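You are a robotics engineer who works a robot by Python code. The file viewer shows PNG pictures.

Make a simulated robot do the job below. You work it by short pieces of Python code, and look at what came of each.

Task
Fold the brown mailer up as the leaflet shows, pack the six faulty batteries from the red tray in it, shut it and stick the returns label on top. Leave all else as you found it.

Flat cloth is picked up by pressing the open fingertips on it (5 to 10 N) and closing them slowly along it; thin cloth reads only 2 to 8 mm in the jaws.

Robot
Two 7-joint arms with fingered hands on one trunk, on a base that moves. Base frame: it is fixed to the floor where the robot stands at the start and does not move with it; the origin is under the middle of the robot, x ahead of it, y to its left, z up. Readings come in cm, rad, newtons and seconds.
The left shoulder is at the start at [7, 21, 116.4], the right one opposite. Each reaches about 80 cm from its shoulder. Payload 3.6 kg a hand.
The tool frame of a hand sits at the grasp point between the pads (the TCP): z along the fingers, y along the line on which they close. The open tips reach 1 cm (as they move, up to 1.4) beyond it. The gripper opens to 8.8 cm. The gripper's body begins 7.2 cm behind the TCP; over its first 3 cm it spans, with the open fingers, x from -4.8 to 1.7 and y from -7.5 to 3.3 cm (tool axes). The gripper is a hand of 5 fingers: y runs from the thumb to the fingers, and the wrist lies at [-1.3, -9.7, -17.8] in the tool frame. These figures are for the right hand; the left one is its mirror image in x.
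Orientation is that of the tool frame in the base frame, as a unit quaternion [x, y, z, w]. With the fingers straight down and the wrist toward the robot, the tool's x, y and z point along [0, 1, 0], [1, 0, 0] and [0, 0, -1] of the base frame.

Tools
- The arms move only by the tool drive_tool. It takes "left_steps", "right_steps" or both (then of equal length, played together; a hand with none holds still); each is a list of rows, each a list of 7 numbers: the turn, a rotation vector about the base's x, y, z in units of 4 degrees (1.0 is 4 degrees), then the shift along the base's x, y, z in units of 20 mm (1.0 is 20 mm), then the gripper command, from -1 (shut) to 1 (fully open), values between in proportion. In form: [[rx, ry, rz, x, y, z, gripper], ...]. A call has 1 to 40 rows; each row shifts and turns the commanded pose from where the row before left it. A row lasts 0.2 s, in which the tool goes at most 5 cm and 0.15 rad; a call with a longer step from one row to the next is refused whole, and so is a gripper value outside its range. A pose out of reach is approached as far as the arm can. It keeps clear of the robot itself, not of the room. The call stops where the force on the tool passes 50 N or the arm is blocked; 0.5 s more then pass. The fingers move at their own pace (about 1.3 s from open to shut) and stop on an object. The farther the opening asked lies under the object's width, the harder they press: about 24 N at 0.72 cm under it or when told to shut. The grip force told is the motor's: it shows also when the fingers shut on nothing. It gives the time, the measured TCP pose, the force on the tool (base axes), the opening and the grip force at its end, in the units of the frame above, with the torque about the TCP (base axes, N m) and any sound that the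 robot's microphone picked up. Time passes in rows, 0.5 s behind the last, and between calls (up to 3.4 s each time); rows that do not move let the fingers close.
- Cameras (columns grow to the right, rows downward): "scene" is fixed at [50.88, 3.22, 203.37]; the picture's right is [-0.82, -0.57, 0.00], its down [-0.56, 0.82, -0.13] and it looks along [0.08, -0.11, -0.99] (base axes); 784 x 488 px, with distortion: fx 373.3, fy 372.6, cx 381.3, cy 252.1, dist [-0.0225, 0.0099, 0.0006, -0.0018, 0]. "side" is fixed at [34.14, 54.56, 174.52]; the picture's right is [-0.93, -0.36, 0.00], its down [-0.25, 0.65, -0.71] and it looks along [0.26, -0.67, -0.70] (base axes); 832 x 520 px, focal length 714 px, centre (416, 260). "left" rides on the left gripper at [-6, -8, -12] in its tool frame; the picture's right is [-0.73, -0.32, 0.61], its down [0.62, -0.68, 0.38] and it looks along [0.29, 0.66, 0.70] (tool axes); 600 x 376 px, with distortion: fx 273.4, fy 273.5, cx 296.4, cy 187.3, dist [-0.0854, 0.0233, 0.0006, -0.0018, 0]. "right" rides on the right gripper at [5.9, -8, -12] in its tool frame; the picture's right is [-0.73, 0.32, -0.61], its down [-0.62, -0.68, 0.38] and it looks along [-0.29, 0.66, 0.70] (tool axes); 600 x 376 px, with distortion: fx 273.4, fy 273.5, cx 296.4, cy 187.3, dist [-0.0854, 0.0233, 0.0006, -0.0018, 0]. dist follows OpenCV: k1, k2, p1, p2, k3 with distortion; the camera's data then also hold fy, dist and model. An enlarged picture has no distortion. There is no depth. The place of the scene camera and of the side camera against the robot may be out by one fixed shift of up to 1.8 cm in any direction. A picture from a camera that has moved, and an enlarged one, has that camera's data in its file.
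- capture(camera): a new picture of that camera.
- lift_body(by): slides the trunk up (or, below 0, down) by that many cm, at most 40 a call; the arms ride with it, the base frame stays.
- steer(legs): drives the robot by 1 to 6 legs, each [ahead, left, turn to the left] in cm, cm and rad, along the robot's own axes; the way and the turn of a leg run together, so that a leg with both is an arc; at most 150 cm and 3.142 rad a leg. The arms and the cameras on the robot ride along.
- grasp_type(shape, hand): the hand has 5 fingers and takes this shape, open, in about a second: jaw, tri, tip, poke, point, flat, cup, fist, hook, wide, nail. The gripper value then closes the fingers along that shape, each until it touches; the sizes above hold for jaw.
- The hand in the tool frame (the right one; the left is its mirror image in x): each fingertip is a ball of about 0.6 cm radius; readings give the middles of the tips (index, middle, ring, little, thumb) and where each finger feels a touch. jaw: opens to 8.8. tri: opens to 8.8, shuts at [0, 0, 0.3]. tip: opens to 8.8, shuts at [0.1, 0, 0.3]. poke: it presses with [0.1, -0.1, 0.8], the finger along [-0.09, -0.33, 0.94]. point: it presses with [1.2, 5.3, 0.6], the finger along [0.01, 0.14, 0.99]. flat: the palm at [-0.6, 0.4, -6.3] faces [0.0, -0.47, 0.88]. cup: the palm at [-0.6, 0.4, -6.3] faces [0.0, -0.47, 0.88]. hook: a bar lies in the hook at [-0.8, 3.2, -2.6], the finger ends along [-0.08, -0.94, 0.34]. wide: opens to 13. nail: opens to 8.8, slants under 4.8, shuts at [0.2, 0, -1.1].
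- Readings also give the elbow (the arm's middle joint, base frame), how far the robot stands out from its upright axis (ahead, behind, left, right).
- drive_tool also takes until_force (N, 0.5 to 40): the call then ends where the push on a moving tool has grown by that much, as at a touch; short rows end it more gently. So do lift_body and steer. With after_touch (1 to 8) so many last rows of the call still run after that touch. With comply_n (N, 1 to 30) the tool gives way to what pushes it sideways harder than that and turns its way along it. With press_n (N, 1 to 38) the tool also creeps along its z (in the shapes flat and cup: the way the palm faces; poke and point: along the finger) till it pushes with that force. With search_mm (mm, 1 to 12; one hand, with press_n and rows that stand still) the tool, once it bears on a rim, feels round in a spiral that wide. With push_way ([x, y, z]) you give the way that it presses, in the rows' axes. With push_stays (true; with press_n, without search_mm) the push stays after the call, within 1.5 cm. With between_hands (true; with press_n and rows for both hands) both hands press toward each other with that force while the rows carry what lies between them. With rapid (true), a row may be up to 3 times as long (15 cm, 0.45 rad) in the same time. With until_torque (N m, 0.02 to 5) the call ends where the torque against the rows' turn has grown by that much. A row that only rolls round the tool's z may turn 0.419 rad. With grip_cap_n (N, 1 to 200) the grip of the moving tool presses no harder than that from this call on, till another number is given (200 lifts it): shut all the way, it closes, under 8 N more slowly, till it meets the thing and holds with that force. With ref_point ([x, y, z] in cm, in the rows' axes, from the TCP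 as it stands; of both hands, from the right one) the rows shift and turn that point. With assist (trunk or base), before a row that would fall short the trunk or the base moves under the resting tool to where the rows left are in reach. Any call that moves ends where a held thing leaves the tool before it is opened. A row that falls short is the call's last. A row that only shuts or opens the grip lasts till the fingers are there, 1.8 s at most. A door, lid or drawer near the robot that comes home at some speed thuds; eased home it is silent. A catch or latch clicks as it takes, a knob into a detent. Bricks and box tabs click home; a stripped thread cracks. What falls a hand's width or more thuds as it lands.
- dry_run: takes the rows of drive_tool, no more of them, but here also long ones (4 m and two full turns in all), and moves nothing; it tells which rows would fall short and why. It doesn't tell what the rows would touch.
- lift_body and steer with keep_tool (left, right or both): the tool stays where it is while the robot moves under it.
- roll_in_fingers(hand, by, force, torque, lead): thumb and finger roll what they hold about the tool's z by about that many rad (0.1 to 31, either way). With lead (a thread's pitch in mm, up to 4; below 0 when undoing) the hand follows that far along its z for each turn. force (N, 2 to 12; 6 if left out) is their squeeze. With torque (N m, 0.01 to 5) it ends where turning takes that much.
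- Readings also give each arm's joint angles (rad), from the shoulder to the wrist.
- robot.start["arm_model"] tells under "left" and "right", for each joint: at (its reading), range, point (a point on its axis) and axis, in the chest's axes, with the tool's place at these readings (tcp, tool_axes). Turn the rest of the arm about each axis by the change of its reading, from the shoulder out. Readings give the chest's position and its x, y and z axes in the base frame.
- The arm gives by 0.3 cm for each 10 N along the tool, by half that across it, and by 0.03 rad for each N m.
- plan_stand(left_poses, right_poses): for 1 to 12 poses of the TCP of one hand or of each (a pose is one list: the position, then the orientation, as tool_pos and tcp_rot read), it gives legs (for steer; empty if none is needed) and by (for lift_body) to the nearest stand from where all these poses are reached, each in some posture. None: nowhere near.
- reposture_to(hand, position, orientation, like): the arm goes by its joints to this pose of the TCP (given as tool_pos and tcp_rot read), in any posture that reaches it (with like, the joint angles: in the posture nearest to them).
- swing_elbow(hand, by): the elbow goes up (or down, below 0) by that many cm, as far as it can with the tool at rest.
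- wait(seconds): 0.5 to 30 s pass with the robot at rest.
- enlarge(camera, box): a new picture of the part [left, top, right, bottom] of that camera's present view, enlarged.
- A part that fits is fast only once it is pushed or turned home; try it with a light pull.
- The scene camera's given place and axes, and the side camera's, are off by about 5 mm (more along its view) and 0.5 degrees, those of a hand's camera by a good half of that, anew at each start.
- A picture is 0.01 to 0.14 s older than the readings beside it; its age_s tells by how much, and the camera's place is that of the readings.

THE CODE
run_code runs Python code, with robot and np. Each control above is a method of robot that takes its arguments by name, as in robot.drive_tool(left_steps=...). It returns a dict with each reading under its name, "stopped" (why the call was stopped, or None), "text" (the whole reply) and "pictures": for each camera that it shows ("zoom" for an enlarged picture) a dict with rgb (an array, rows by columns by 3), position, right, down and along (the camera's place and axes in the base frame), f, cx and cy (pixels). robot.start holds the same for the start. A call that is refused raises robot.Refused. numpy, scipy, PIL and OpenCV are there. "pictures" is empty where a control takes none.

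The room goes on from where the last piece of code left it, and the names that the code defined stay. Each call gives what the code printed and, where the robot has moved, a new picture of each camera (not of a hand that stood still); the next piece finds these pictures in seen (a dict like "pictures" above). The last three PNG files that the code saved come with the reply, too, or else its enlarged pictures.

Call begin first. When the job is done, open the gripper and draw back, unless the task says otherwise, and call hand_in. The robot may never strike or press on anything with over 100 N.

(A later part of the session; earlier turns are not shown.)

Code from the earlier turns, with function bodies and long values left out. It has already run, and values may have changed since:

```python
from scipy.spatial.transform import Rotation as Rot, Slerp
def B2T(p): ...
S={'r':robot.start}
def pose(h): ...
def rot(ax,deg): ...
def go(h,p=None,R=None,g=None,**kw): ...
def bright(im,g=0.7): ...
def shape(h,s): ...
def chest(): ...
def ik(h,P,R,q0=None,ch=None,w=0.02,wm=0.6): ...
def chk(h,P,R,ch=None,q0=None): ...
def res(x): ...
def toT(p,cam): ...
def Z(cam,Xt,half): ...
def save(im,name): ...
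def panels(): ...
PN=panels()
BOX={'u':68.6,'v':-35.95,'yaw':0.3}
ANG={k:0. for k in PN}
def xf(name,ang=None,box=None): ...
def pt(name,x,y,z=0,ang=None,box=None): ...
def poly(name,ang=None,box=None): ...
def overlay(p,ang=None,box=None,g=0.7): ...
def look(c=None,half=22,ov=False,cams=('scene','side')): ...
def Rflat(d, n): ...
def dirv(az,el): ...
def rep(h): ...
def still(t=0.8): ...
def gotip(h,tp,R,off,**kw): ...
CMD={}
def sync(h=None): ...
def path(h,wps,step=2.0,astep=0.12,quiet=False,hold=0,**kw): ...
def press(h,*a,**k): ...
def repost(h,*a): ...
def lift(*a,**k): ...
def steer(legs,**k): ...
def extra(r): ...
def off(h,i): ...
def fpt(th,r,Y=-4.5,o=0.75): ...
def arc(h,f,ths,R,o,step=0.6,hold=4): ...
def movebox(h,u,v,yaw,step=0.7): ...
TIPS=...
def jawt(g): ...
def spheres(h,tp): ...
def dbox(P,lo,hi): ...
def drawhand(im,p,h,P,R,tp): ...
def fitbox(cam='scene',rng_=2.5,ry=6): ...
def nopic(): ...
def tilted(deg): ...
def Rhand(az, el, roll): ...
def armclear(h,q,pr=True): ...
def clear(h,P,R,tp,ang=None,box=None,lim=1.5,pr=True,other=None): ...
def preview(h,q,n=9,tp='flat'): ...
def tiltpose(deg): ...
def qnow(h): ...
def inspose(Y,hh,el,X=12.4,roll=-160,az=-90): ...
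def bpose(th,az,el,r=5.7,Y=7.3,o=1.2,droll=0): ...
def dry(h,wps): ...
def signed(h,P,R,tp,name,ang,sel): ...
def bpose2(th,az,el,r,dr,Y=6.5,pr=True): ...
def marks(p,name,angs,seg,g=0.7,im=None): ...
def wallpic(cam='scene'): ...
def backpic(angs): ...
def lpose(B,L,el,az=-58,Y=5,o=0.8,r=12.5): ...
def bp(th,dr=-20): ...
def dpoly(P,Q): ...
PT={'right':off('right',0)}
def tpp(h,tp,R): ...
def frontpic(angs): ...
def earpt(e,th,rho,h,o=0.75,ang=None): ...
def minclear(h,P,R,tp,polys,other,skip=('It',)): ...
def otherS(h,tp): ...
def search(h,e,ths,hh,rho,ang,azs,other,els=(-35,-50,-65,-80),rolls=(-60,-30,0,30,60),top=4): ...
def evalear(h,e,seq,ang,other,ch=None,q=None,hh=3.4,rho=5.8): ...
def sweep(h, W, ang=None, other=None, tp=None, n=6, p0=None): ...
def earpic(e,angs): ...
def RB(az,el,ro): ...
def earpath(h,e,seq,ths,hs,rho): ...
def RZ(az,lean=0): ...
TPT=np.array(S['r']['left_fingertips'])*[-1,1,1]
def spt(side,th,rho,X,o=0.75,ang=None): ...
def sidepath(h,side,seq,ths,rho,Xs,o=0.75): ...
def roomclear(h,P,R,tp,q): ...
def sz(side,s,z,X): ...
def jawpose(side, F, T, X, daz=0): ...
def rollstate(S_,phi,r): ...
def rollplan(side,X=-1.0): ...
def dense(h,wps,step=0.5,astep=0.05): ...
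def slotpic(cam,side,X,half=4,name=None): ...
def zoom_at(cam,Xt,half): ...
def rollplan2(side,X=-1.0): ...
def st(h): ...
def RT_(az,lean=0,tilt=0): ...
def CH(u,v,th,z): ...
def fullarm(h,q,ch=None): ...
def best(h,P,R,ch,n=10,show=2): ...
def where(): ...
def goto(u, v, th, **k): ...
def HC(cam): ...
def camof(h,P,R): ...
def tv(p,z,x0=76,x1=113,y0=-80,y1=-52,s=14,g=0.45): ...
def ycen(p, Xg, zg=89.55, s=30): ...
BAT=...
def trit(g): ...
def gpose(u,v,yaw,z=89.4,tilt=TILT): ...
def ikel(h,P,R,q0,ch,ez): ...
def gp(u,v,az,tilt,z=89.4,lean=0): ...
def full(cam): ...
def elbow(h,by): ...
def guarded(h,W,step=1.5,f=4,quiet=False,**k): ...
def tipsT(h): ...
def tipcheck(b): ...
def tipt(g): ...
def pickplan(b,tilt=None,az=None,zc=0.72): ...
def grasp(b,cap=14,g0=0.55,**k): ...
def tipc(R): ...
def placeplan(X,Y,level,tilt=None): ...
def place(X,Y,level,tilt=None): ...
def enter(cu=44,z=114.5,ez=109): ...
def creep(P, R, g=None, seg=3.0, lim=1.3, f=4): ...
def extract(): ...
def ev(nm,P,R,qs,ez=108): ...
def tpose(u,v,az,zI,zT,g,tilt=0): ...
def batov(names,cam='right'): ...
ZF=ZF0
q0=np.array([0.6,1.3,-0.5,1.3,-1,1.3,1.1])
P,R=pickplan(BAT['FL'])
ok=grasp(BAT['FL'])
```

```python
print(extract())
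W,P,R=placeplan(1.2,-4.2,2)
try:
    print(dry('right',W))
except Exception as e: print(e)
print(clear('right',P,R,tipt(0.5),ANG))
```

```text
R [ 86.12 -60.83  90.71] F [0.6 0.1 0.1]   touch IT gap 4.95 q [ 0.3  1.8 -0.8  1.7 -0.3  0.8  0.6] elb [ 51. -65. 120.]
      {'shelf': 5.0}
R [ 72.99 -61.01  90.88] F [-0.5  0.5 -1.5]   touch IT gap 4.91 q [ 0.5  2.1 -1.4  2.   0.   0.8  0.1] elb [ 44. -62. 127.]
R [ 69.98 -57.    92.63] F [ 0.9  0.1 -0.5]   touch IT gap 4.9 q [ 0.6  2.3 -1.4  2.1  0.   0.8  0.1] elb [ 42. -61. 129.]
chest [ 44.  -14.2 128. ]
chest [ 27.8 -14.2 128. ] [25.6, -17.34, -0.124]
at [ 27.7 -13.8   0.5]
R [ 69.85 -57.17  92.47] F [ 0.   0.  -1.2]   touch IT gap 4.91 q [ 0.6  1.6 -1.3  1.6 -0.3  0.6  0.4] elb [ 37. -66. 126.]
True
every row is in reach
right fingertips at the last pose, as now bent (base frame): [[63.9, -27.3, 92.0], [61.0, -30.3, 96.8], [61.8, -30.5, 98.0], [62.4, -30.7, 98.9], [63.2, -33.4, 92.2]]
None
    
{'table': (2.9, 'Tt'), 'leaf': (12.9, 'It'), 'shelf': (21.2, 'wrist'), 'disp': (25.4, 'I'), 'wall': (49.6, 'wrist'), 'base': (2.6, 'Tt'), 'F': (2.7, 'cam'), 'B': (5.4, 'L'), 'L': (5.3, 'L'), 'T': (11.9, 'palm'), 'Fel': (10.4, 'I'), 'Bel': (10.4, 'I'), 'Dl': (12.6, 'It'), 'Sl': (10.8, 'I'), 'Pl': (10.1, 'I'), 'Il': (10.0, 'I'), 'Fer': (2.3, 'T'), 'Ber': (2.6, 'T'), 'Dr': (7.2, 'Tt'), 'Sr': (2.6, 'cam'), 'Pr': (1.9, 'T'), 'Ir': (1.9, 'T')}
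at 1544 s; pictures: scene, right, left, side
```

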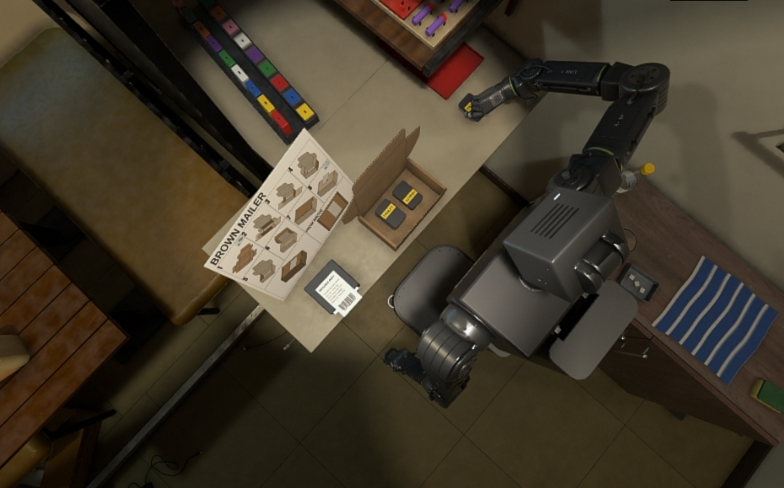

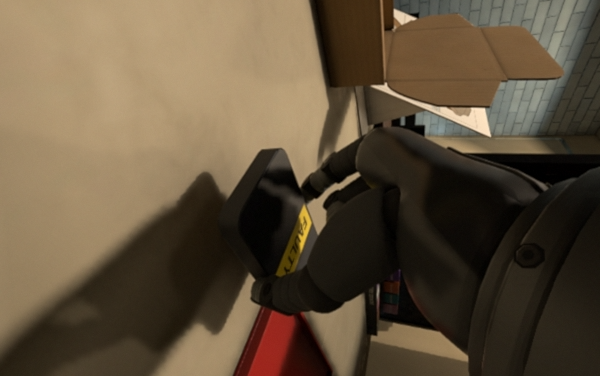

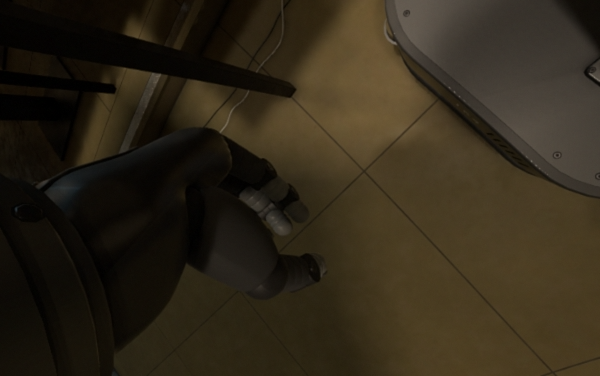

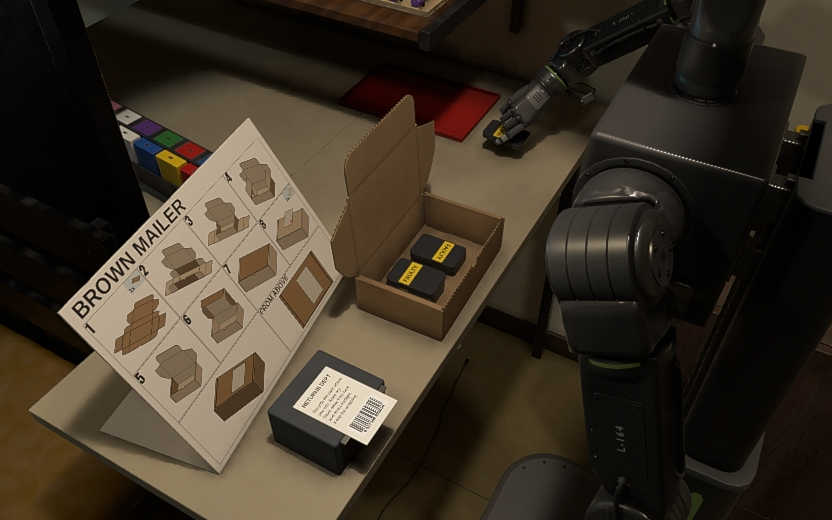

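```python
print(place(1.2,-4.2,2)); rep('right')
save(np.hstack([bright(Z('side',pt('base',0,0,3),17)['rgb'],0.7)]),'a.png')
save(bright(Z('scene',pt('base',0,0,3),17)['rgb'],0.7),'b.png')
save(bright(Z('side',[94,-65,88.3],20)['rgb'],0.45),'c.png')
```

```text
R [ 66.91 -21.65  98.17] F [ 0.7  0.2 -0.5]   touch IT gap 4.89 q [ 0.5  0.9 -1.   2.4 -2.5  0.9  2.6] elb [ 45. -58. 111.]
R [ 66.82 -21.64  92.55] F [ 0.2 -0.2 -0.3]   touch IT gap 4.89 q [ 0.3  0.9 -0.9  2.3 -2.6  0.8  2.5] elb [ 43. -57. 108.]
STOPPED: stopped in row 6 (right hand): the force on the tool changed by as much as was asked; the commanded pose now l
R [ 66.83 -21.56  91.7 ] F [-0.5  0.5 -0.1]   touch IT gap 4.89 q [ 0.3  0.9 -0.9  2.2 -2.6  0.8  2.5] elb [ 42. -57. 108.]
tip height over floor 3.34
R [ 66.83 -21.61  93.52] F [ 0.7 -1.   0.2]   gap 6.74 q [ 0.3  0.9 -0.9  2.3 -2.6  0.8  2.5] elb [ 43. -57. 108.]
R [ 70.22 -58.16  93.98] F [-0.1 -0.2 -0.7]   gap 6.9 q [ 0.4  1.5 -1.   1.6 -0.6  0.8  0.7] elb [ 38. -65. 126.]
True
R [ 70.22 -58.16  93.98] F [-0.1 -0.2 -0.7]   gap 6.9 q [ 0.4  1.5 -1.   1.6 -0.6  0.8  0.7] elb [ 38. -65. 126.]
at 1566 s; pictures: scene, right, side, a.png, b.png, c.png
```

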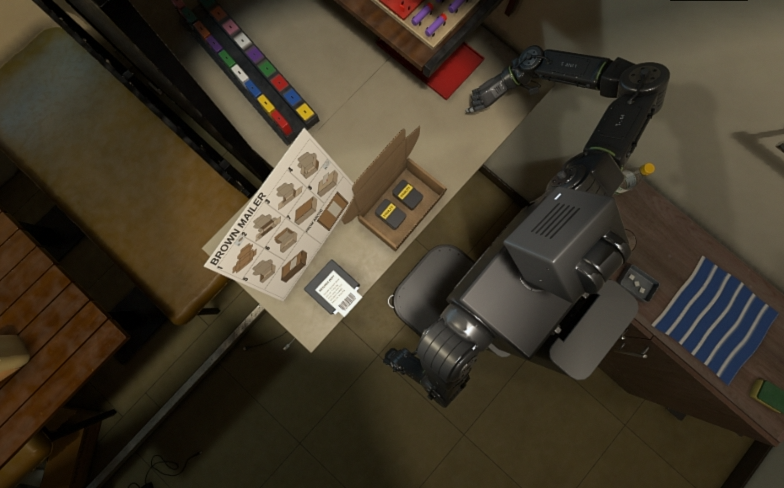

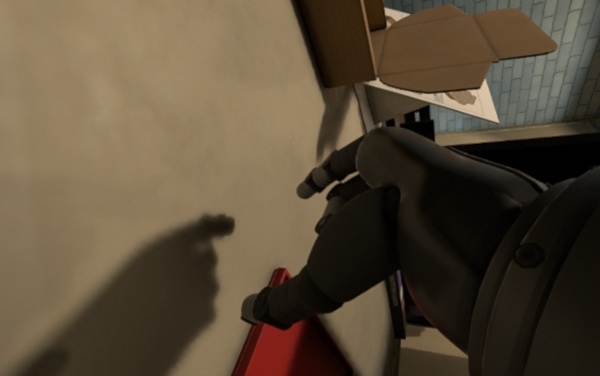

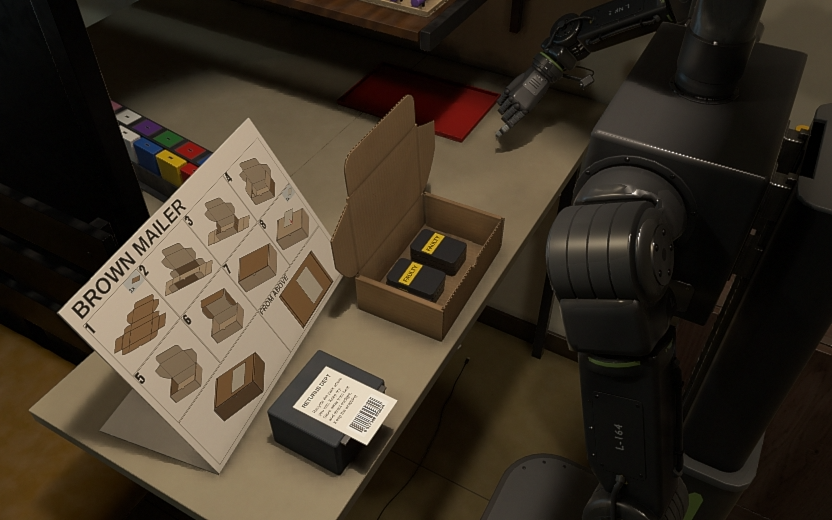

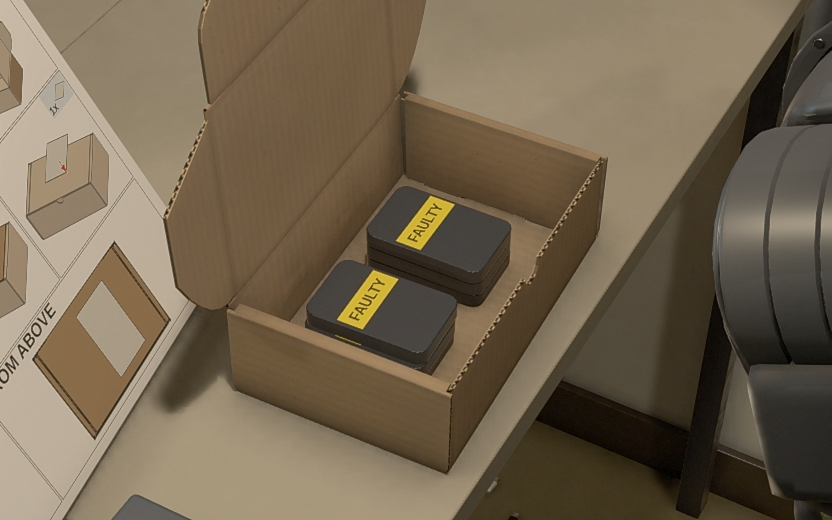

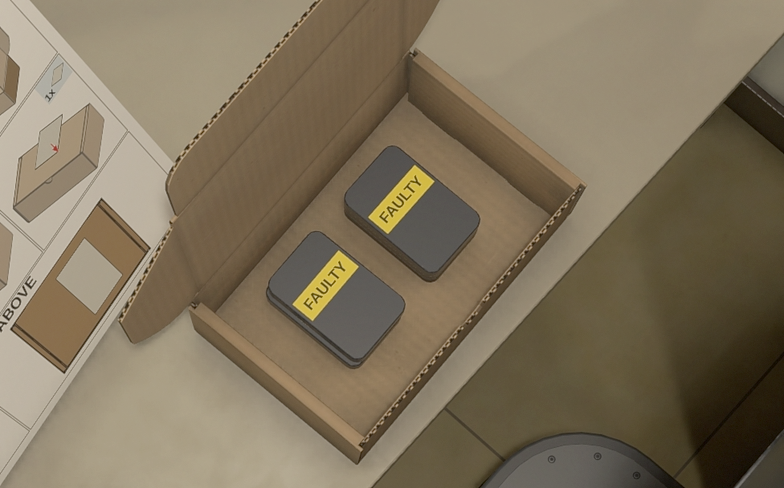

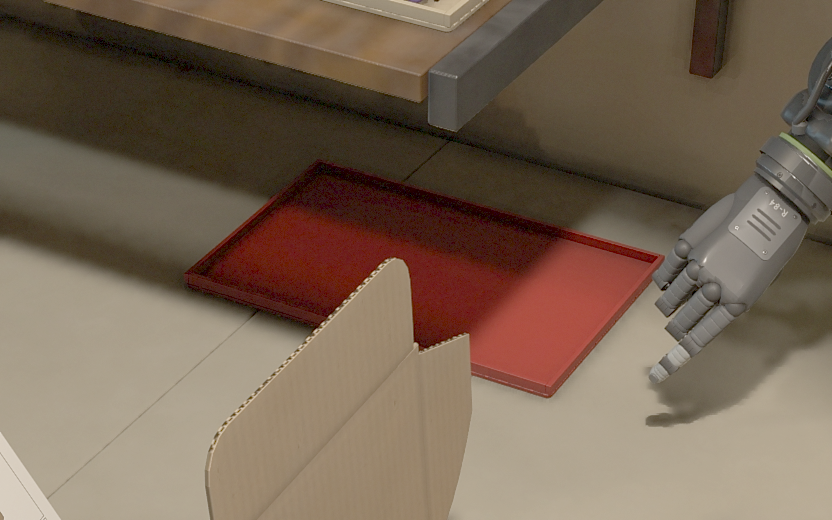

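```python
p=robot.enlarge(camera='side',box=[180,170,360,360])['pictures']['zoom']; save(bright(p['rgb'],0.8),'a.png')
print(PN); print(TIPS,TPT)
for c,n in (('side','b.png'),('scene','c.png')):
    p=Z(c,pt('base',5,0,13),22); save(overlay(p) if True else None,n)
```

```text
{'base': (None, None, None, [(-7.45, -11.88), (7.45, -11.88), (7.45, 11.88), (-7.45, 11.88)]), 'F': ('base', (-7.45, 0), (0, 1), [(-7.45, -11.5), (-14.67, -11.5), (-14.67, 11.5), (-7.45, 11.5)]), 'B': ('base', (7.45, 0), (0, -1), [(7.45, -11.5), (14.67, -11.5), (14.67, 11.5), (7.45, 11.5)]), 'L': ('B', (14.67, 0), (0, -1), [(14.67, -10.8), (29.17, -10.8), (29.17, 10.8), (14.67, 10.8)]), 'T': ('L', (29.17, 0), (0, -1), [(29.17, -10.35), (33.77, -10.35), (35.17, -9.6), (35.67, -8.3), (35.67, 8.3), (35.17, 9.6), (33.77, 10.35), (29.17, 10.35)]), 'Fel': ('F', (0, 11.5), (1, 0), [(-7.7, 11.5), (-7.7, 18.6), (-12.850000000000001, 18.6), (-14.15, 16), (-14.45, 11.5)]), 'Bel': ('B', (0, 11.5), (1, 0), [(7.7, 11.5), (7.7, 18.6), (12.850000000000001, 18.6), (14.15, 16), (14.45, 11.5)]), 'Dl': ('L', (0, 10.8), (1, 0), [(14.87, 10.8), (15.67, 12.6), (17.87, 15), (20.87, 17), (26.17, 17), (28.57, 10.8)]), 'Sl': ('base', (0, 11.88), (1, 0), [(-7.55, 11.88), (-7.55, 19.1), (7.55, 19.1), (7.55, 11.88)]), 'Pl': ('Sl', (0, 19.1), (1, 0), [(-7.15, 19.1), (-7.15, 19.85), (7.15, 19.85), (7.15, 19.1)]), 'Il': ('Pl', (0, 19.85), (1, 0), [(-7.15, 19.85), (-7.0, 26.85), (7.0, 26.85), (7.15, 19.85)]), 'Fer': ('F', (0, -11.5), (-1, 0), [(-7.7, -11.5), (-7.7, -18.6), (-12.850000000000001, -18.6), (-14.15, -16), (-14.45, -11.5)]), 'Ber': ('B', (0, -11.5), (-1, 0), [(7.7, -11.5), (7.7, -18.6), (12.850000000000001, -18.6), (14.15, -16), (14.45, -11.5)]), 'Dr': ('L', (0, -10.8), (-1, 0), [(14.87, -10.8), (15.67, -12.6), (17.87, -15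), (20.87, -17), (26.17, -17), (28.57, -10.8)]), 'Sr': ('base', (0, -11.88), (-1, 0), [(-7.55, -11.88), (-7.55, -19.1), (7.55, -19.1), (7.55, -11.88)]), 'Pr': ('Sr', (0, -19.1), (-1, 0), [(-7.15, -19.1), (-7.15, -19.85), (7.15, -19.85), (7.15, -19.1)]), 'Ir': ('Pr', (0, -19.85), (-1, 0), [(-7.15, -19.85), (-7.0, -26.85), (7.0, -26.85), (7.15, -19.85)])}
{'jaw': [[0.55, 4.97, 0.19], [-0.86, 4.97, 0.3], [-2.33, 4.96, 0.09], [-3.57, 4.79, -1.54], [0, -5, 0.05]], 'jaw0': [[0.5, 0.6, 0.35], [-0.9, 0.6, 0.3], [-2.3, 0.6, 0], [-3.6, 0.7, -1], [0, -0.7, 0.3]], 'flat': [[0.92, 7.85, -1.8], [-0.9, 8.4, -1.1], [-2.68, 7.43, -1.32], [-4.6, 5.66, -2.3], [3.7, 4.6, -3.87]], 'point': [[1.26, 5.63, -0.21], [-0.88, -0.77, -4.43], [-2.06, -0.76, -4.87], [-3.07, -0.89, -5.22], [1.46, 2.78, -2.29]], 'poke': [[0.16, 0.38, 0.4], [-0.8, -0.2, -3.6], [-2.09, -0.56, -4.2], [-3.33, -0.75, -4.5], [1, 0, -3.2]], 'tip0': [[0.14, 0.5, 0.34], [-0.83, -0.32, -3.95], [-2.13, -0.61, -4.77], [-3.07, -0.52, -5.28], [-0.08, -0.65, 0.33]]} [[ 1.24  5.24  0.03]
 [-0.79 -0.65 -4.78]
 [-2.04 -0.84 -5.22]
 [-3.07 -0.71 -5.58]
 [ 1.54  2.64 -2.29]]
at 1566 s; pictures: a.png, b.png, c.png
```

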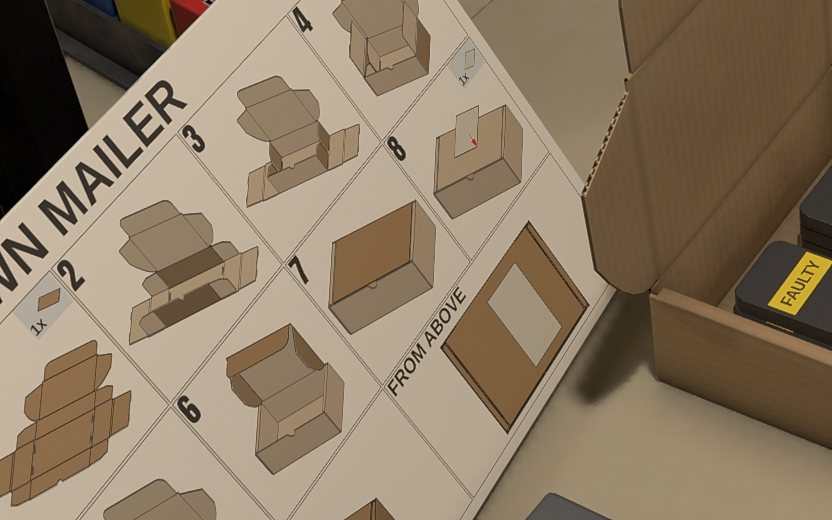

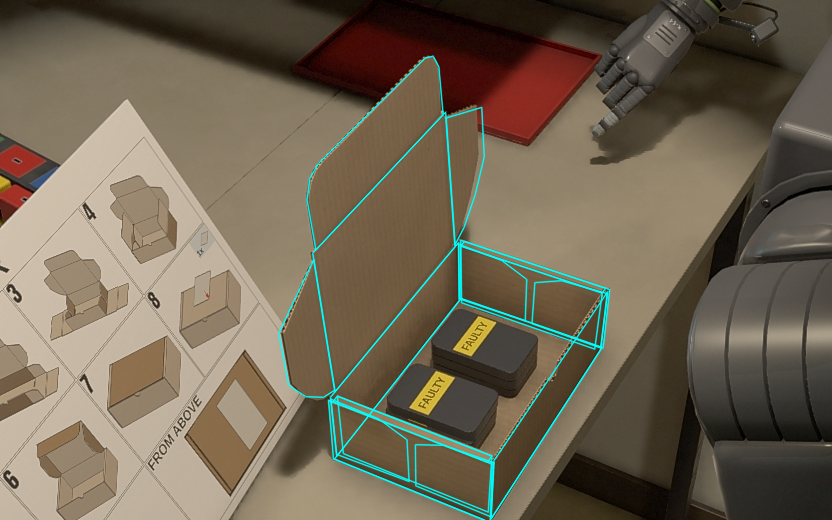

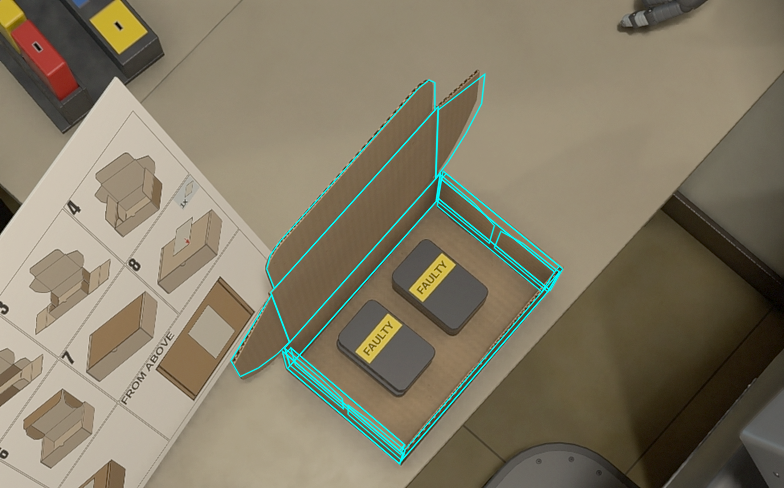

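```python
def dpt(side,phi,r,h,o=0.75,ang=None):
    a=dict(ANG if ang is None else ang); e='D'+side; a[e]=phi; sy=1 if side=='l' else -1
    return pt(e,14.67+h,sy*(10.8+r),-o,a),a
def holdpose(h,Y,az=0,lean=0,s=4.2,side=0):
    R=rot(dirv(BOX['yaw'],0),side)@RZ(az,lean); c=pt('T',29.17+s,Y,0)
    return c-R@np.array([0,0,0.3]),R
ch=CH(22,-14.2,0,134)
for h,Y,side in (('right',-1,0),('right',-1,20),('left',1,0),('left',1,-20)):
  for lean in (0,15):
    P,R=holdpose(h,Y,0,lean,side=side); print(h,Y,side,lean,P.round(1),(P+R@[1.3*(1 if h=='left' else -1),-9.7,-17.8]).round(0)); best(h,P,R,ch,n=6,show=1); clear(h,P,R,jawt(-0.9))
```

```text
right -1 0 0 [ 74.7 -18.4 114.2] [ 65. -20. 132.]
    marg 0.30 [ 1.9  0.4 -2.1  1.9 -2.1  1.1 -1.5] el [ 56. -46. 143.] wr [ 65. -20. 132.] {}
    T:0.0/Lt
right -1 0 15 [ 74.6 -18.4 114.2] [ 61. -20. 129.]
    marg 0.29 [ 2.1  0.3 -2.3  2.1 -2.4  1.1 -1.1] el [ 56. -43. 146.] wr [ 61. -20. 129.] {}
    T:-0.3/Lt
right -1 20 0 [ 74.7 -18.5 114.2] [ 65. -26. 130.]
    marg 0.30 [ 1.4  0.7 -1.5  2.  -2.3  1.1 -1.6] el [ 54. -53. 131.] wr [ 65. -26. 130.] {}
    T:0.1/It
right -1 20 15 [ 74.6 -18.5 114.2] [ 61. -25. 128.]
    marg 0.30 [ 1.6  0.7 -1.8  2.1  0.5 -1.1  1.9] el [ 54. -53. 134.] wr [ 61. -25. 128.] {}
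    T:-0.2/Lt
left 1 0 0 [ 74.6 -16.4 114.2] [ 65. -15. 132.]
    marg 0.30 [ 2.   0.2 -2.1  1.8 -2.   1.1 -1.4] el [ 58.  10. 144.] wr [ 65. -15. 132.] {}
    T:0.0/Lt
left 1 0 15 [ 74.6 -16.4 114.2] [ 61. -15. 129.]
    marg 0.30 [ 2.1  0.1 -2.3  1.9 -2.3  1.1 -1. ] el [ 56.   7. 148.] wr [ 61. -15. 129.] {}
    T:-0.3/Lt
left 1 -20 0 [ 74.6 -16.3 114.2] [ 65.  -9. 130.]
    marg 0.30 [ 1.6  0.5 -1.7  1.9 -2.3  1.1 -1.4] el [ 57.  19. 134.] wr [ 65.  -9. 130.] {}
    T:0.1/It
left 1 -20 15 [ 74.6 -16.3 114.2] [ 60. -10. 128.]
    marg 0.30 [ 1.8  0.4 -2.1  2.   0.6 -1.1  2.3] el [ 58.  16. 141.] wr [ 60. -10. 128.] {}
    T:-0.2/Lt
at 1566 s; pictures: none, as the robot has not moved
```

```python
def evald(side,ori0,ori1,hh=8,r=4.8,phis=(0,20,45,70,90,110,128),ch=ch,other=None,doik=True,pr=False):
    h='left' if side=='l' else 'right'; sg=1 if side=='l' else -1; worst=(9,''); q=None; mm=9
    for ph in phis:
        s=ph/128; az,el,ro=np.array(ori0)*(1-s)+np.array(ori1)*s
        R=RB(az*sg,el,ro*sg); tp,a=dpt(side,ph,r,hh); P=tp-R@PT[h]
        nm,Q,rr=spheres(h,TPT); Q=P+Q@R.T
        o=clear(h,P,R,TPT,a,pr=False,other=other)
        d=dpoly(Q,poly('D'+side,a))-0.12-rr; tipm=np.linalg.norm(Q-tp,axis=1)<0.3; near=np.linalg.norm(Q-tp,axis=1)<4.2
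        o['D'+side]=(min((d[~near]).min(),(d[near&~tipm]).min()+0.9),'x')
        for k,v in o.items():
            c=v[0]-(1.5 if k in('leaf','shelf','other','disp') else 0)
            if c<worst[0]: worst=(round(float(c),1),k,v[1],ph)
        if doik:
            if q is None:
                best_=None
                for q0 in ([0.6,0.6,-0.8,1.5,0,0,0],[1,0.8,-1.2,1.5,-2,0.8,-1],[1,0.8,-1.2,1.5,1,-0.8,1.5]):
                    t=ik(h,P,R,np.array(q0),ch,w=0.005)
                    if best_ is None or t[2].min()-t[1]>best_[2].min()-best_[1]: best_=t
                q,e,m=best_
            else: q,e,m=ik(h,P,R,q,ch)
            mm=min(mm,m.min()-e)
            if pr: print(ph,P.round(1),q.round(1),round(e,2),fullarm(h,q,ch),{k:v for k,v in o.items() if v[0]<2.5})
    return worst,round(float(mm),2)
PH,RH=holdpose('right',0,0,10,side=20); oth=(PH,RH,jawt(-0.9))
import time; t0=time.time(); res_=[]
for az in (-90,-70,-50,-30):
  for el in (-15,-35,-55):
    for ro in (0,-40,-80,40):
        w,_=evald('l',(az,el,ro),(az,el,ro),other=oth,doik=False); res_.append((w,az,el,ro))
res_.sort(key=lambda x:-x[0][0])
for w,az,el,ro in res_[:16]: print(w,az,el,ro,evald('l',(az,el,ro),(az,el,ro),other=oth)[1])
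print(time.time()-t0)
```

```text
(1.4, 'Dl', 'x', 0) -70 -15 -80 0.37
(1.3, 'Dl', 'x', 0) -70 -35 -80 0.55
(1.2, 'Dl', 'x', 128) -90 -15 -40 0.17
(1.2, 'Dl', 'x', 0) -70 -15 -40 0.43
(1.2, 'Dl', 'x', 128) -70 -35 -40 0.66
(1.0, 'Dl', 'x', 0) -50 -15 -80 0.43
(1.0, 'Dl', 'x', 0) -50 -35 -80 0.41
(0.9, 'Dl', 'x', 0) -90 -15 0 0.36
(0.9, 'leaf', 'wrist', 0) -90 -15 -80 0.05
(0.8, 'Dl', 'x', 128) -90 -35 -80 0.27
(0.8, 'Dl', 'x', 0) -50 -15 -40 0.52
(0.8, 'Dl', 'x', 0) -50 -35 -40 0.42
(0.7, 'Dl', 'x', 0) -30 -35 -80 0.24
(0.6, 'Dl', 'x', 128) -90 -35 -40 0.33
(0.6, 'Dl', 'x', 20) -50 -55 -40 0.46
(0.6, 'Dl', 'x', 0) -30 -35 -40 0.24
11.248605489730835
at 1566 s; pictures: none, as the robot has not moved
```

```python
lift(134-chest()[0][2]); goto(5,-13.5,0)
rep('left'); rep('right'); P,R=pose('left'); print(P,R.round(2)); print(Rhand(-10,-40,0).round(2))
```

```text
chest [ 27.9 -14.1 133.9]
chest [  5.3 -13.7 133.7] [3.63, -14.15, -0.132]
at [  5.5 -13.5   0. ]
L [ 7.78 21.78 58.15] F [ 0.1  0.5 -0.1]   gap 2.25 q [-0.5  0.2 -0.   0.8 -0.  -0.3  0. ] elb [  2.  14. 106.]
R [ 47.27 -58.12  99.83] F [ 1.3  0.2 -0.5]   gap 6.9 q [ 0.4  1.5 -1.   1.6 -0.6  0.8  0.7] elb [ 15. -65. 132.]
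[ 7.78059899 21.78356214 58.15      ] [[ 0.1   0.83 -0.55]
 [ 0.98  0.03  0.22]
 [ 0.2  -0.55 -0.81]]
[[ 0.17  0.98  0.06]
 [ 0.98 -0.17 -0.01]
 [-0.    0.07 -1.  ]]
at 1569 s; pictures: scene, right, left, side
```

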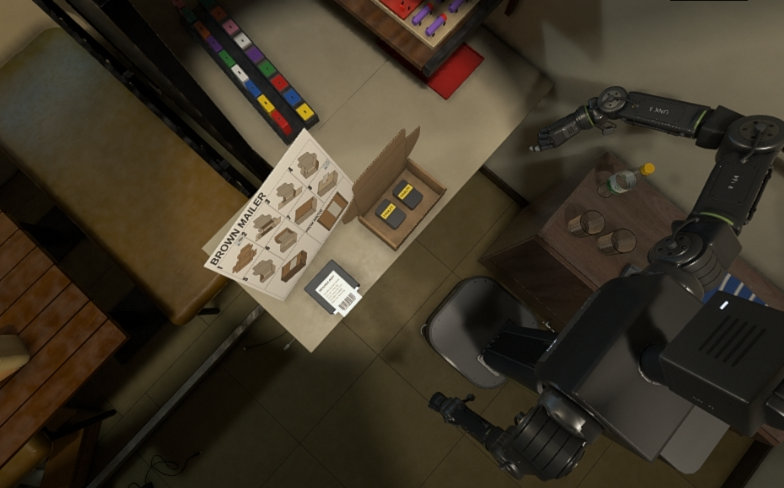

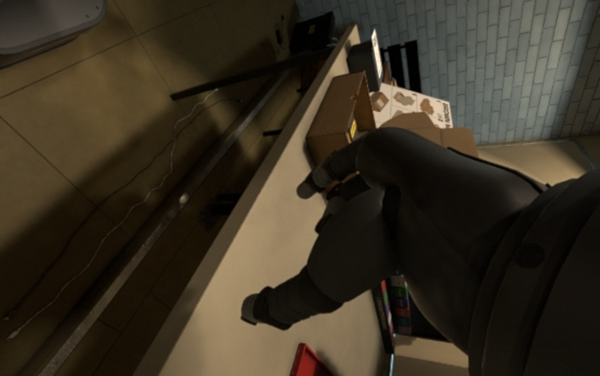

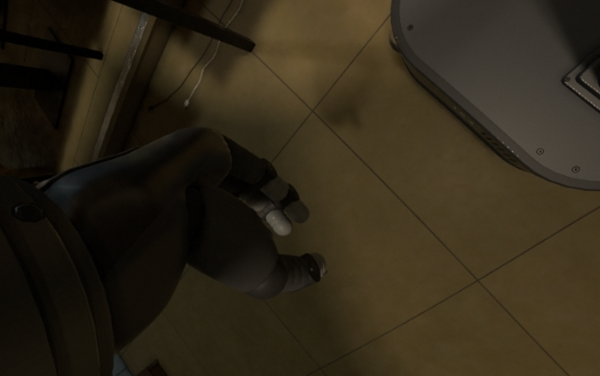

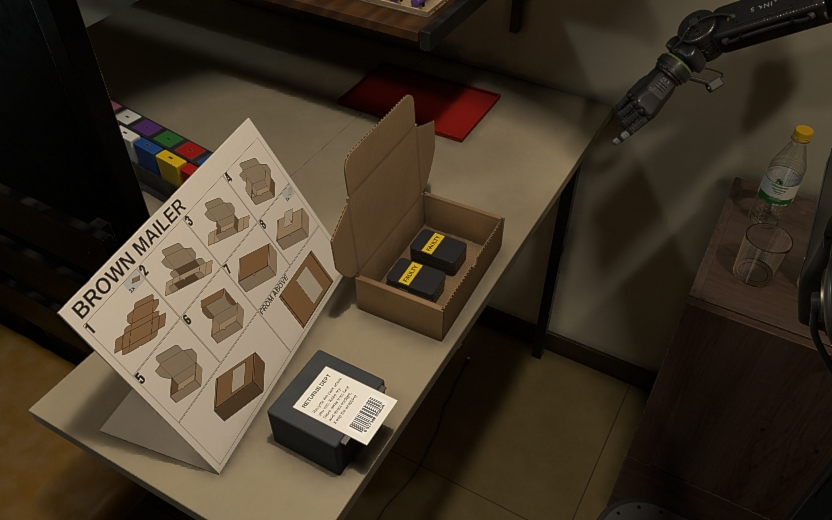

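```python
sync('left'); R0=CMD['left'][1]; R1=Rhand(-15,-25,0); sl=Slerp([0,1],Rot.from_matrix([R0,R1]))
W=[(np.array([21,21,68.]),sl(0.35).as_matrix(),None),(np.array([33,17,84.]),sl(0.7).as_matrix(),None),(np.array([43,9,101.]),R1,None),(np.array([50,2,114.]),R1,None)]
dry('left',W)
q=qnow('left')
for w in dense('left',W,8,0.4):
    q,e,m=ik('left',w[0],w[1],q); print(w[0].round(0),q.round(1),round(e,2),fullarm('left',q))
```

```text
left hand would fall short: row 4 (row 4: joint 4 at its end (1 is at the shoulder); short by 10.3 cm and 0.0 rad; another posture of the arm reaches the last pose; with assist the robot looks for a place from which the rows are in reach)
left fingertips at the last pose, as now bent (base frame): [[51.1, -5.7, 114.3], [51.8, -4.4, 114.4], [52.2, -3.1, 114.6], [52.6, -1.8, 115.6], [48.4, -4.0, 113.4]]
[12. 22. 61.] [-0.6  0.3 -0.1  1.1  0.1 -0.4  0. ] 0.0 {}
[17. 21. 65.] [-0.6  0.4 -0.1  1.3  0.2 -0.4  0. ] 0.0 {}
[21. 21. 68.] [-0.7  0.4 -0.1  1.5  0.2 -0.4  0. ] 0.0 {}
[25. 20. 73.] [-0.7  0.5 -0.   1.7  0.3 -0.5  0.1] 0.0 {}
[29. 18. 79.] [-0.8  0.5  0.   1.9  0.3 -0.5  0.1] 0.0 {}
[33. 17. 84.] [-0.8  0.6  0.   2.   0.4 -0.5  0.1] 0.0 {}
[36. 14. 90.] [-0.7  0.6  0.1  2.2  0.4 -0.6  0.1] 0.0 {}
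[40. 12. 95.] [-0.7  0.6  0.1  2.3  0.4 -0.7  0.2] 0.0 {}
[ 43.   9. 101.] [-0.5  0.6  0.   2.4  0.4 -0.8  0.2] 0.0 {}
[ 45.   7. 105.] [-0.3  0.6 -0.   2.5  0.4 -1.1  0.3] 0.0 {}
[ 48.   4. 110.] [ 0.2  1.  -0.5  2.5  0.3 -1.1  0.9] 0.16 {}
[ 50.   2. 114.] [ 1.2  1.2 -1.4  2.5  0.4 -1.1  1.3] 0.01 {}
at 1570 s; pictures: scene, side
```

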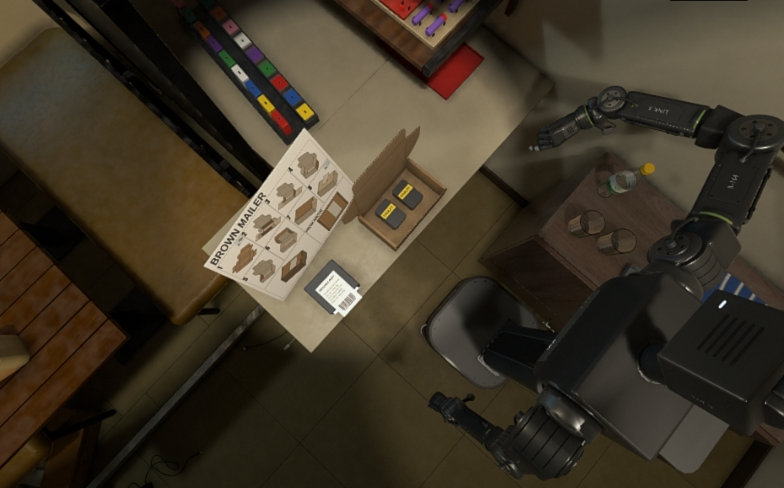

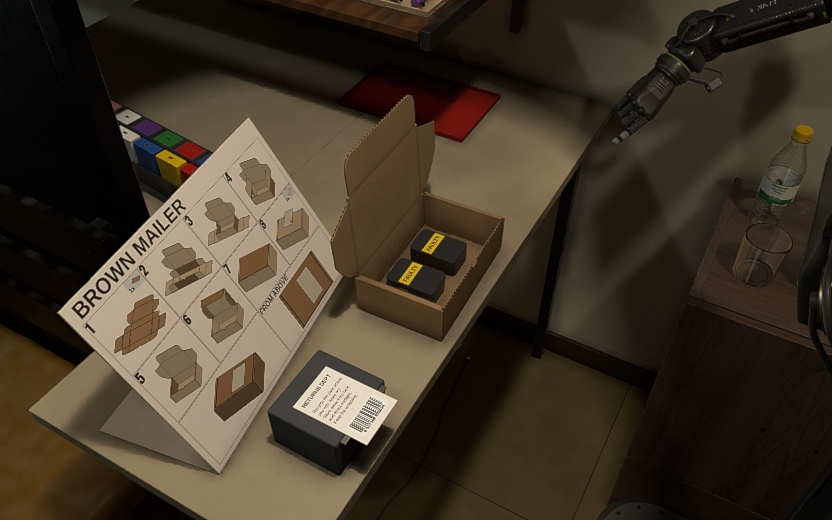

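```python
PHl,RHl=holdpose('left',0,0,10,side=-22)
W=W[:3]+[(np.array([52,7,106.]),R1,None),(np.array([60,0,113.]),R1,None),(np.array([64,-8,120.]),RHl,None)]
dry('left',W)
sweep('left',W,tp=jawt(-0.5))
path('left',W[:5],step=3)
print(fullarm('left',qnow('left')))
```

```text
every row is in reach
left fingertips at the last pose, as now bent (base frame): [[64.0, -17.0, 120.3], [64.2, -15.7, 119.8], [64.3, -14.3, 119.5], [64.5, -12.7, 120.0], [60.8, -16.3, 119.6]]
 seg 0 
 seg 1 
 seg 2 
 seg 3 
 seg 4 
 seg 5 
L [ 60.22  -0.12 112.98] F [-1.  -0.7 -0.8]   gap 2.25 q [ 0.5  0.5 -0.5  2.1  0.4 -1.3  0.5] elb [ 28.  22. 111.]
{}
at 1577 s; pictures: scene, left, side
```

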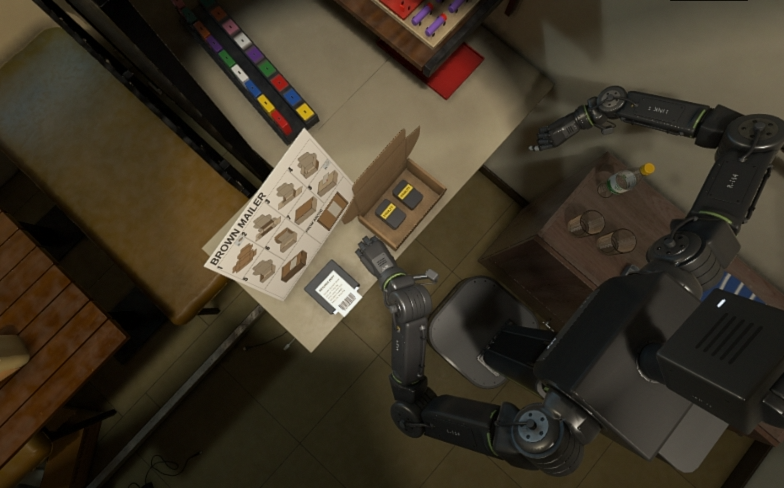

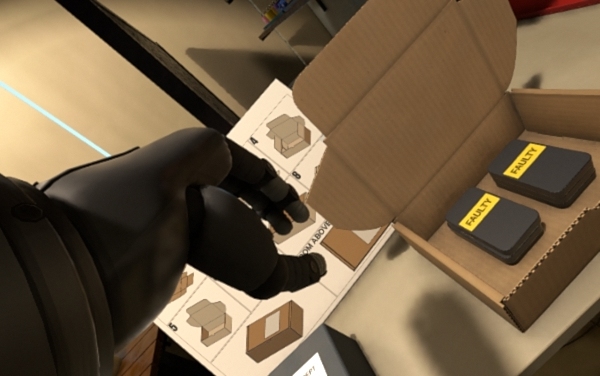

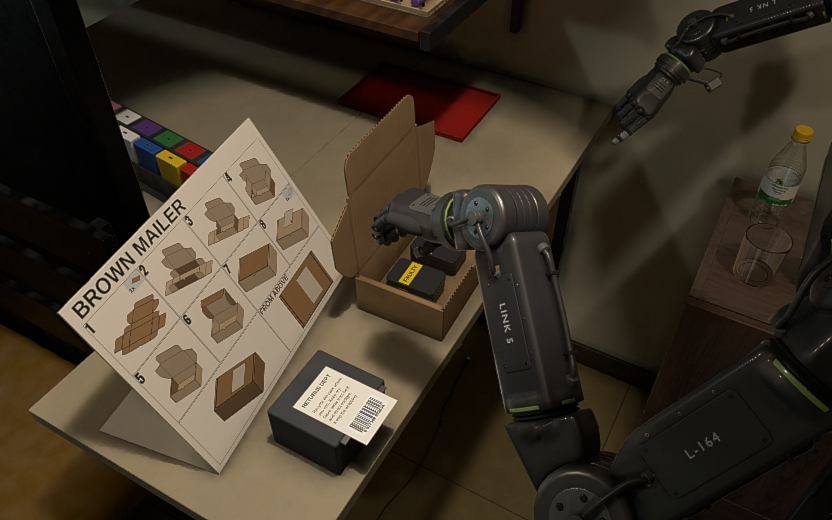

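```python
othl=(PHl,RHl,jawt(-0.9))
for cu in (14,18,22):
    c=CH(cu,-14,0,134)
    print(cu); print(evald('r',(-70,-32,-55),(-70,-32,-55),ch=c,other=othl,pr=True,phis=(0,45,90,128)))
    best('left',PHl+[0,0,5],RHl,c,n=6,show=2)
shape('right','point'); sync('right')
RD=RB(70,-32,55)
dry('right',[(np.array([52,-48,104.]),RD,None)]); chk('right',[52,-48,104.],RD)
```

```text
14
0 [ 71.1 -36.9 102.6] [ 1.2  0.7 -1.6  0.8  2.6 -1.1 -0.7] 0.0 {'shelf': 3.5} {'Dr': (np.float64(1.2963917118048183), 'x')}
45 [ 67.5 -36.1 102.8] [ 1.2  0.9 -1.6  1.1  2.5 -1.  -0.6] 0.0 {} {'Dr': (np.float64(1.7458187033733006), 'x')}
90 [ 65.5 -33.  103. ] [ 1.2  0.9 -1.7  1.3  2.5 -0.9 -0.5] 0.0 {} {'Dr': (np.float64(1.7056344341908456), 'x')}
128 [ 66.  -29.8 102.9] [ 1.2  0.9 -1.7  1.3  2.5 -0.8 -0.5] 0.0 {} {'L': (2.1, 'I'), 'Dr': (np.float64(1.2990819987388302), 'x')}
((1.3, 'Dr', 'x', 128), 0.27)
    marg 0.30 [ 1.5  0.4 -1.5  1.7 -2.4  1.1 -1.5] el [ 50.  16. 133.] wr [ 62. -10. 133.] {}
    marg 0.30 [ 1.5  0.4 -1.5  1.7  0.8 -1.1  1.6] el [ 50.  16. 133.] wr [ 62. -10. 133.] {}
18
0 [ 71.1 -36.9 102.6] [ 1.1  0.9 -1.3  1.1  2.3 -1.1 -0.5] 0.0 {'shelf': 3.5} {'Dr': (np.float64(1.2963917118048183), 'x')}
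45 [ 67.5 -36.1 102.8] [ 1.   1.  -1.3  1.4  2.3 -1.  -0.5] 0.0 {} {'Dr': (np.float64(1.7458187033733006), 'x')}
90 [ 65.5 -33.  103. ] [ 1.   1.  -1.4  1.5  2.3 -0.9 -0.4] 0.0 {} {'Dr': (np.float64(1.7056344341908456), 'x')}
128 [ 66.  -29.8 102.9] [ 1.   1.  -1.4  1.5  2.2 -0.8 -0.3] 0.0 {} {'L': (2.1, 'I'), 'Dr': (np.float64(1.2990819987388302), 'x')}
((1.3, 'Dr', 'x', 128), 0.34)
    marg 0.30 [ 1.7  0.4 -1.7  1.8 -2.4  1.1 -1.3] el [ 54.  17. 136.] wr [ 62. -10. 133.] {}
    marg 0.30 [ 1.7  0.4 -1.7  1.8  0.8 -1.1  1.8] el [ 54.  17. 136.] wr [ 62. -10. 133.] {}
22
0 [ 71.1 -36.9 102.6] [ 1.   1.  -1.3  1.4  2.3 -1.  -0.5] 0.0 {'shelf': 3.5} {'Dr': (np.float64(1.2963917118048183), 'x')}
45 [ 67.5 -36.1 102.8] [ 0.9  1.1 -1.3  1.6  2.3 -0.9 -0.4] 0.0 {} {'Dr': (np.float64(1.7458187033733006), 'x')}
90 [ 65.5 -33.  103. ] [ 0.9  1.1 -1.3  1.7  2.2 -0.8 -0.3] 0.0 {} {'Dr': (np.float64(1.7056344341908456), 'x')}
128 [ 66.  -29.8 102.9] [ 0.9  1.1 -1.3  1.7  2.1 -0.8 -0.2] 0.0 {} {'L': (2.1, 'I'), 'Dr': (np.float64(1.2990819987388302), 'x')}
((1.3, 'Dr', 'x', 128), 0.41)
    marg 0.30 [ 1.8  0.4 -1.9  2.  -2.4  1.1 -1.1] el [ 57.  18. 140.] wr [ 62. -10. 133.] {}
    marg 0.30 [ 1.8  0.4 -1.9  2.   0.8 -1.1  2. ] el [ 57.  18. 140.] wr [ 62. -10. 133.] {}
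every row is in reach
right fingertips at the last pose, as now bent (base frame): [[49.5, -51.0, 104.6], [46.8, -58.0, 106.9], [47.2, -59.2, 106.3], [47.6, -60.1, 105.9], [47.9, -53.5, 106.6]]
right err 0.00 minmarg 0.29 j6 q [ 1.42  1.16 -1.96  1.21 -0.38  1.13  2.29] elb [ 27. -62. 130.] wr [ 53. -64. 116.]
at 1579 s; pictures: scene, right, side
```

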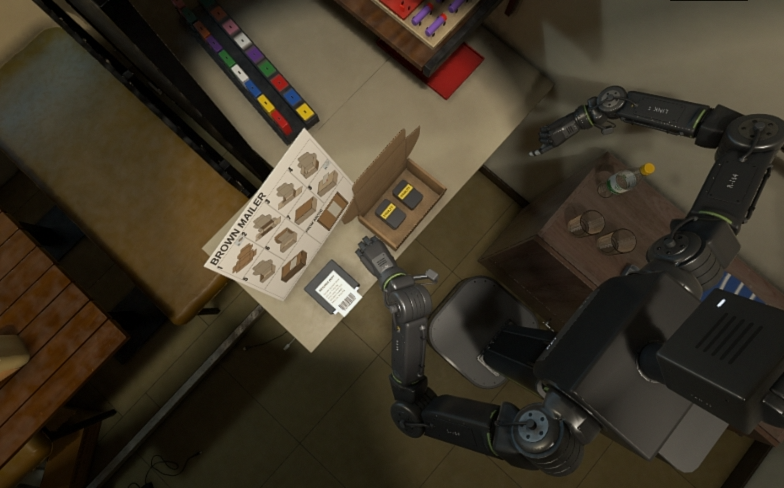

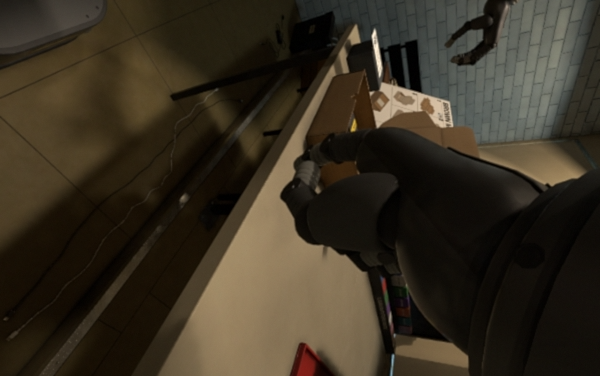

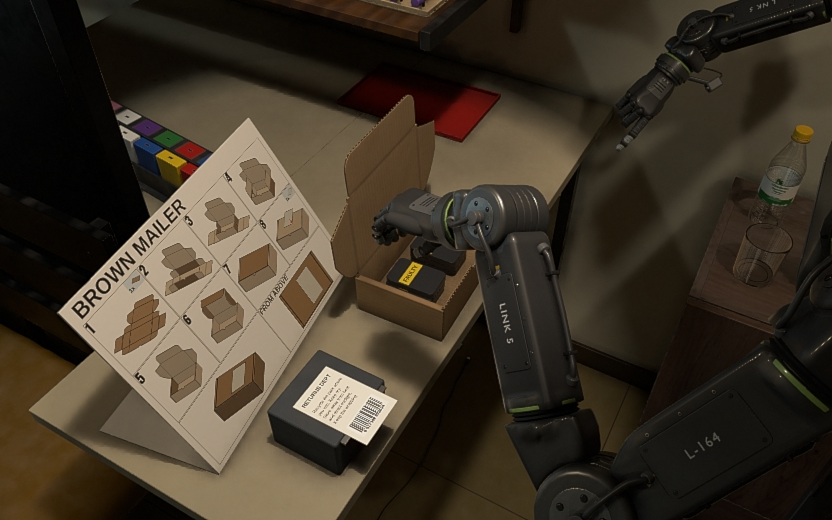

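```python
Pn=np.array([46,-42,106.]); Rn=RB(50,-32,45)
q=chk('right',Pn,Rn,q0=np.array([0.7,1.1,-1.1,1.7,2.0,-0.9,-0.3]))
print(qnow('right').round(2)); preview('right',q,tp=TPT)
```

```text
right err 0.00 minmarg 0.54 j5 q [ 0.64  1.53 -1.1   1.94  2.32 -0.56 -0.4 ] elb [ 16. -65. 131.] wr [ 41. -57. 119.]
[ 0.39  1.55 -0.96  1.57 -0.56  0.78  0.73]
  tcp [ 47. -58. 100.] wr [ 40. -68. 116.] elb [ 15. -65. 132.] wall (13.4, 'wrist') wall 13.2
  tcp [ 52. -56. 103.] wr [ 40. -67. 116.] elb [ 15. -65. 132.] wall (14.8, 'wrist') wall 14.2
  tcp [ 55. -56. 106.] wr [ 40. -65. 116.] elb [ 15. -65. 131.] wall (16.2, 'wrist') wall 14.3
  tcp [ 57. -57. 107.] wr [ 41. -64. 117.] elb [ 15. -65. 131.] wall (17.7, 'wrist') wall 14.3
  tcp [ 57. -57. 106.] wr [ 41. -62. 117.] elb [ 15. -65. 131.] wall (19.1, 'wrist') wall 14.3
  tcp [ 56. -56. 105.] wr [ 41. -61. 118.] elb [ 16. -65. 131.] table (17.9, 'It') wall 14.3
  tcp [ 53. -52. 103.] wr [ 41. -59. 118.] elb [ 16. -65. 131.] table (16.1, 'It') wall 14.3
  tcp [ 50. -48. 103.] wr [ 41. -58. 119.] elb [ 16. -65. 131.] table (16.0, 'It') wall 14.3
  tcp [ 46. -42. 106.] wr [ 41. -57. 119.] elb [ 16. -65. 131.] Sr (16.2, 'It') wall 14.3
at 1579 s; pictures: none, as the robot has not moved
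```

```python
repost('right',Pn,Rn,q)
sync('left'); go('left',np.array([64,-8,120.]),RHl,step=2)
goto(19,-13.6,0,keep_tool='left'); rep('left'); rep('right'); print(fullarm('left',qnow('left')),fullarm('right',qnow('right')))
look(pt('base',5,0,13),22,ov=True)
```

```text
R [ 45.94 -42.05 105.93] F [1.1 0.  0.4]   gap 8.05 q [ 0.4  1.5 -0.9  1.9  2.3 -0.6 -0.4] elb [ 15. -65. 131.]
L [ 63.79  -8.04 120.06] F [ 0.1 -0.8  0. ]   gap 2.25 q [ 1.   0.5 -0.8  1.9  0.6 -1.4  1.2] elb [ 37.  21. 120.]
chest [ 19.3 -13.9 134.3] [17.34, -16.17, -0.137]
at [ 19.3 -13.7  -0.3]
L [ 63.76  -8.22 119.93] F [ 0.2  0.5 -0.1]   gap 2.25 q [ 1.4  0.8 -1.4  2.4  0.7 -1.4  1.8] elb [ 49.  28. 131.]
R [ 59.42 -42.27 105.97] F [-1.2  0.1 -0.3]   gap 8.05 q [ 0.4  1.5 -0.9  1.9  2.3 -0.6 -0.4] elb [ 29. -65. 131.]
{} {}
at 1588 s; pictures: scene, right, left, side, scene_z.png, side_z.png
```

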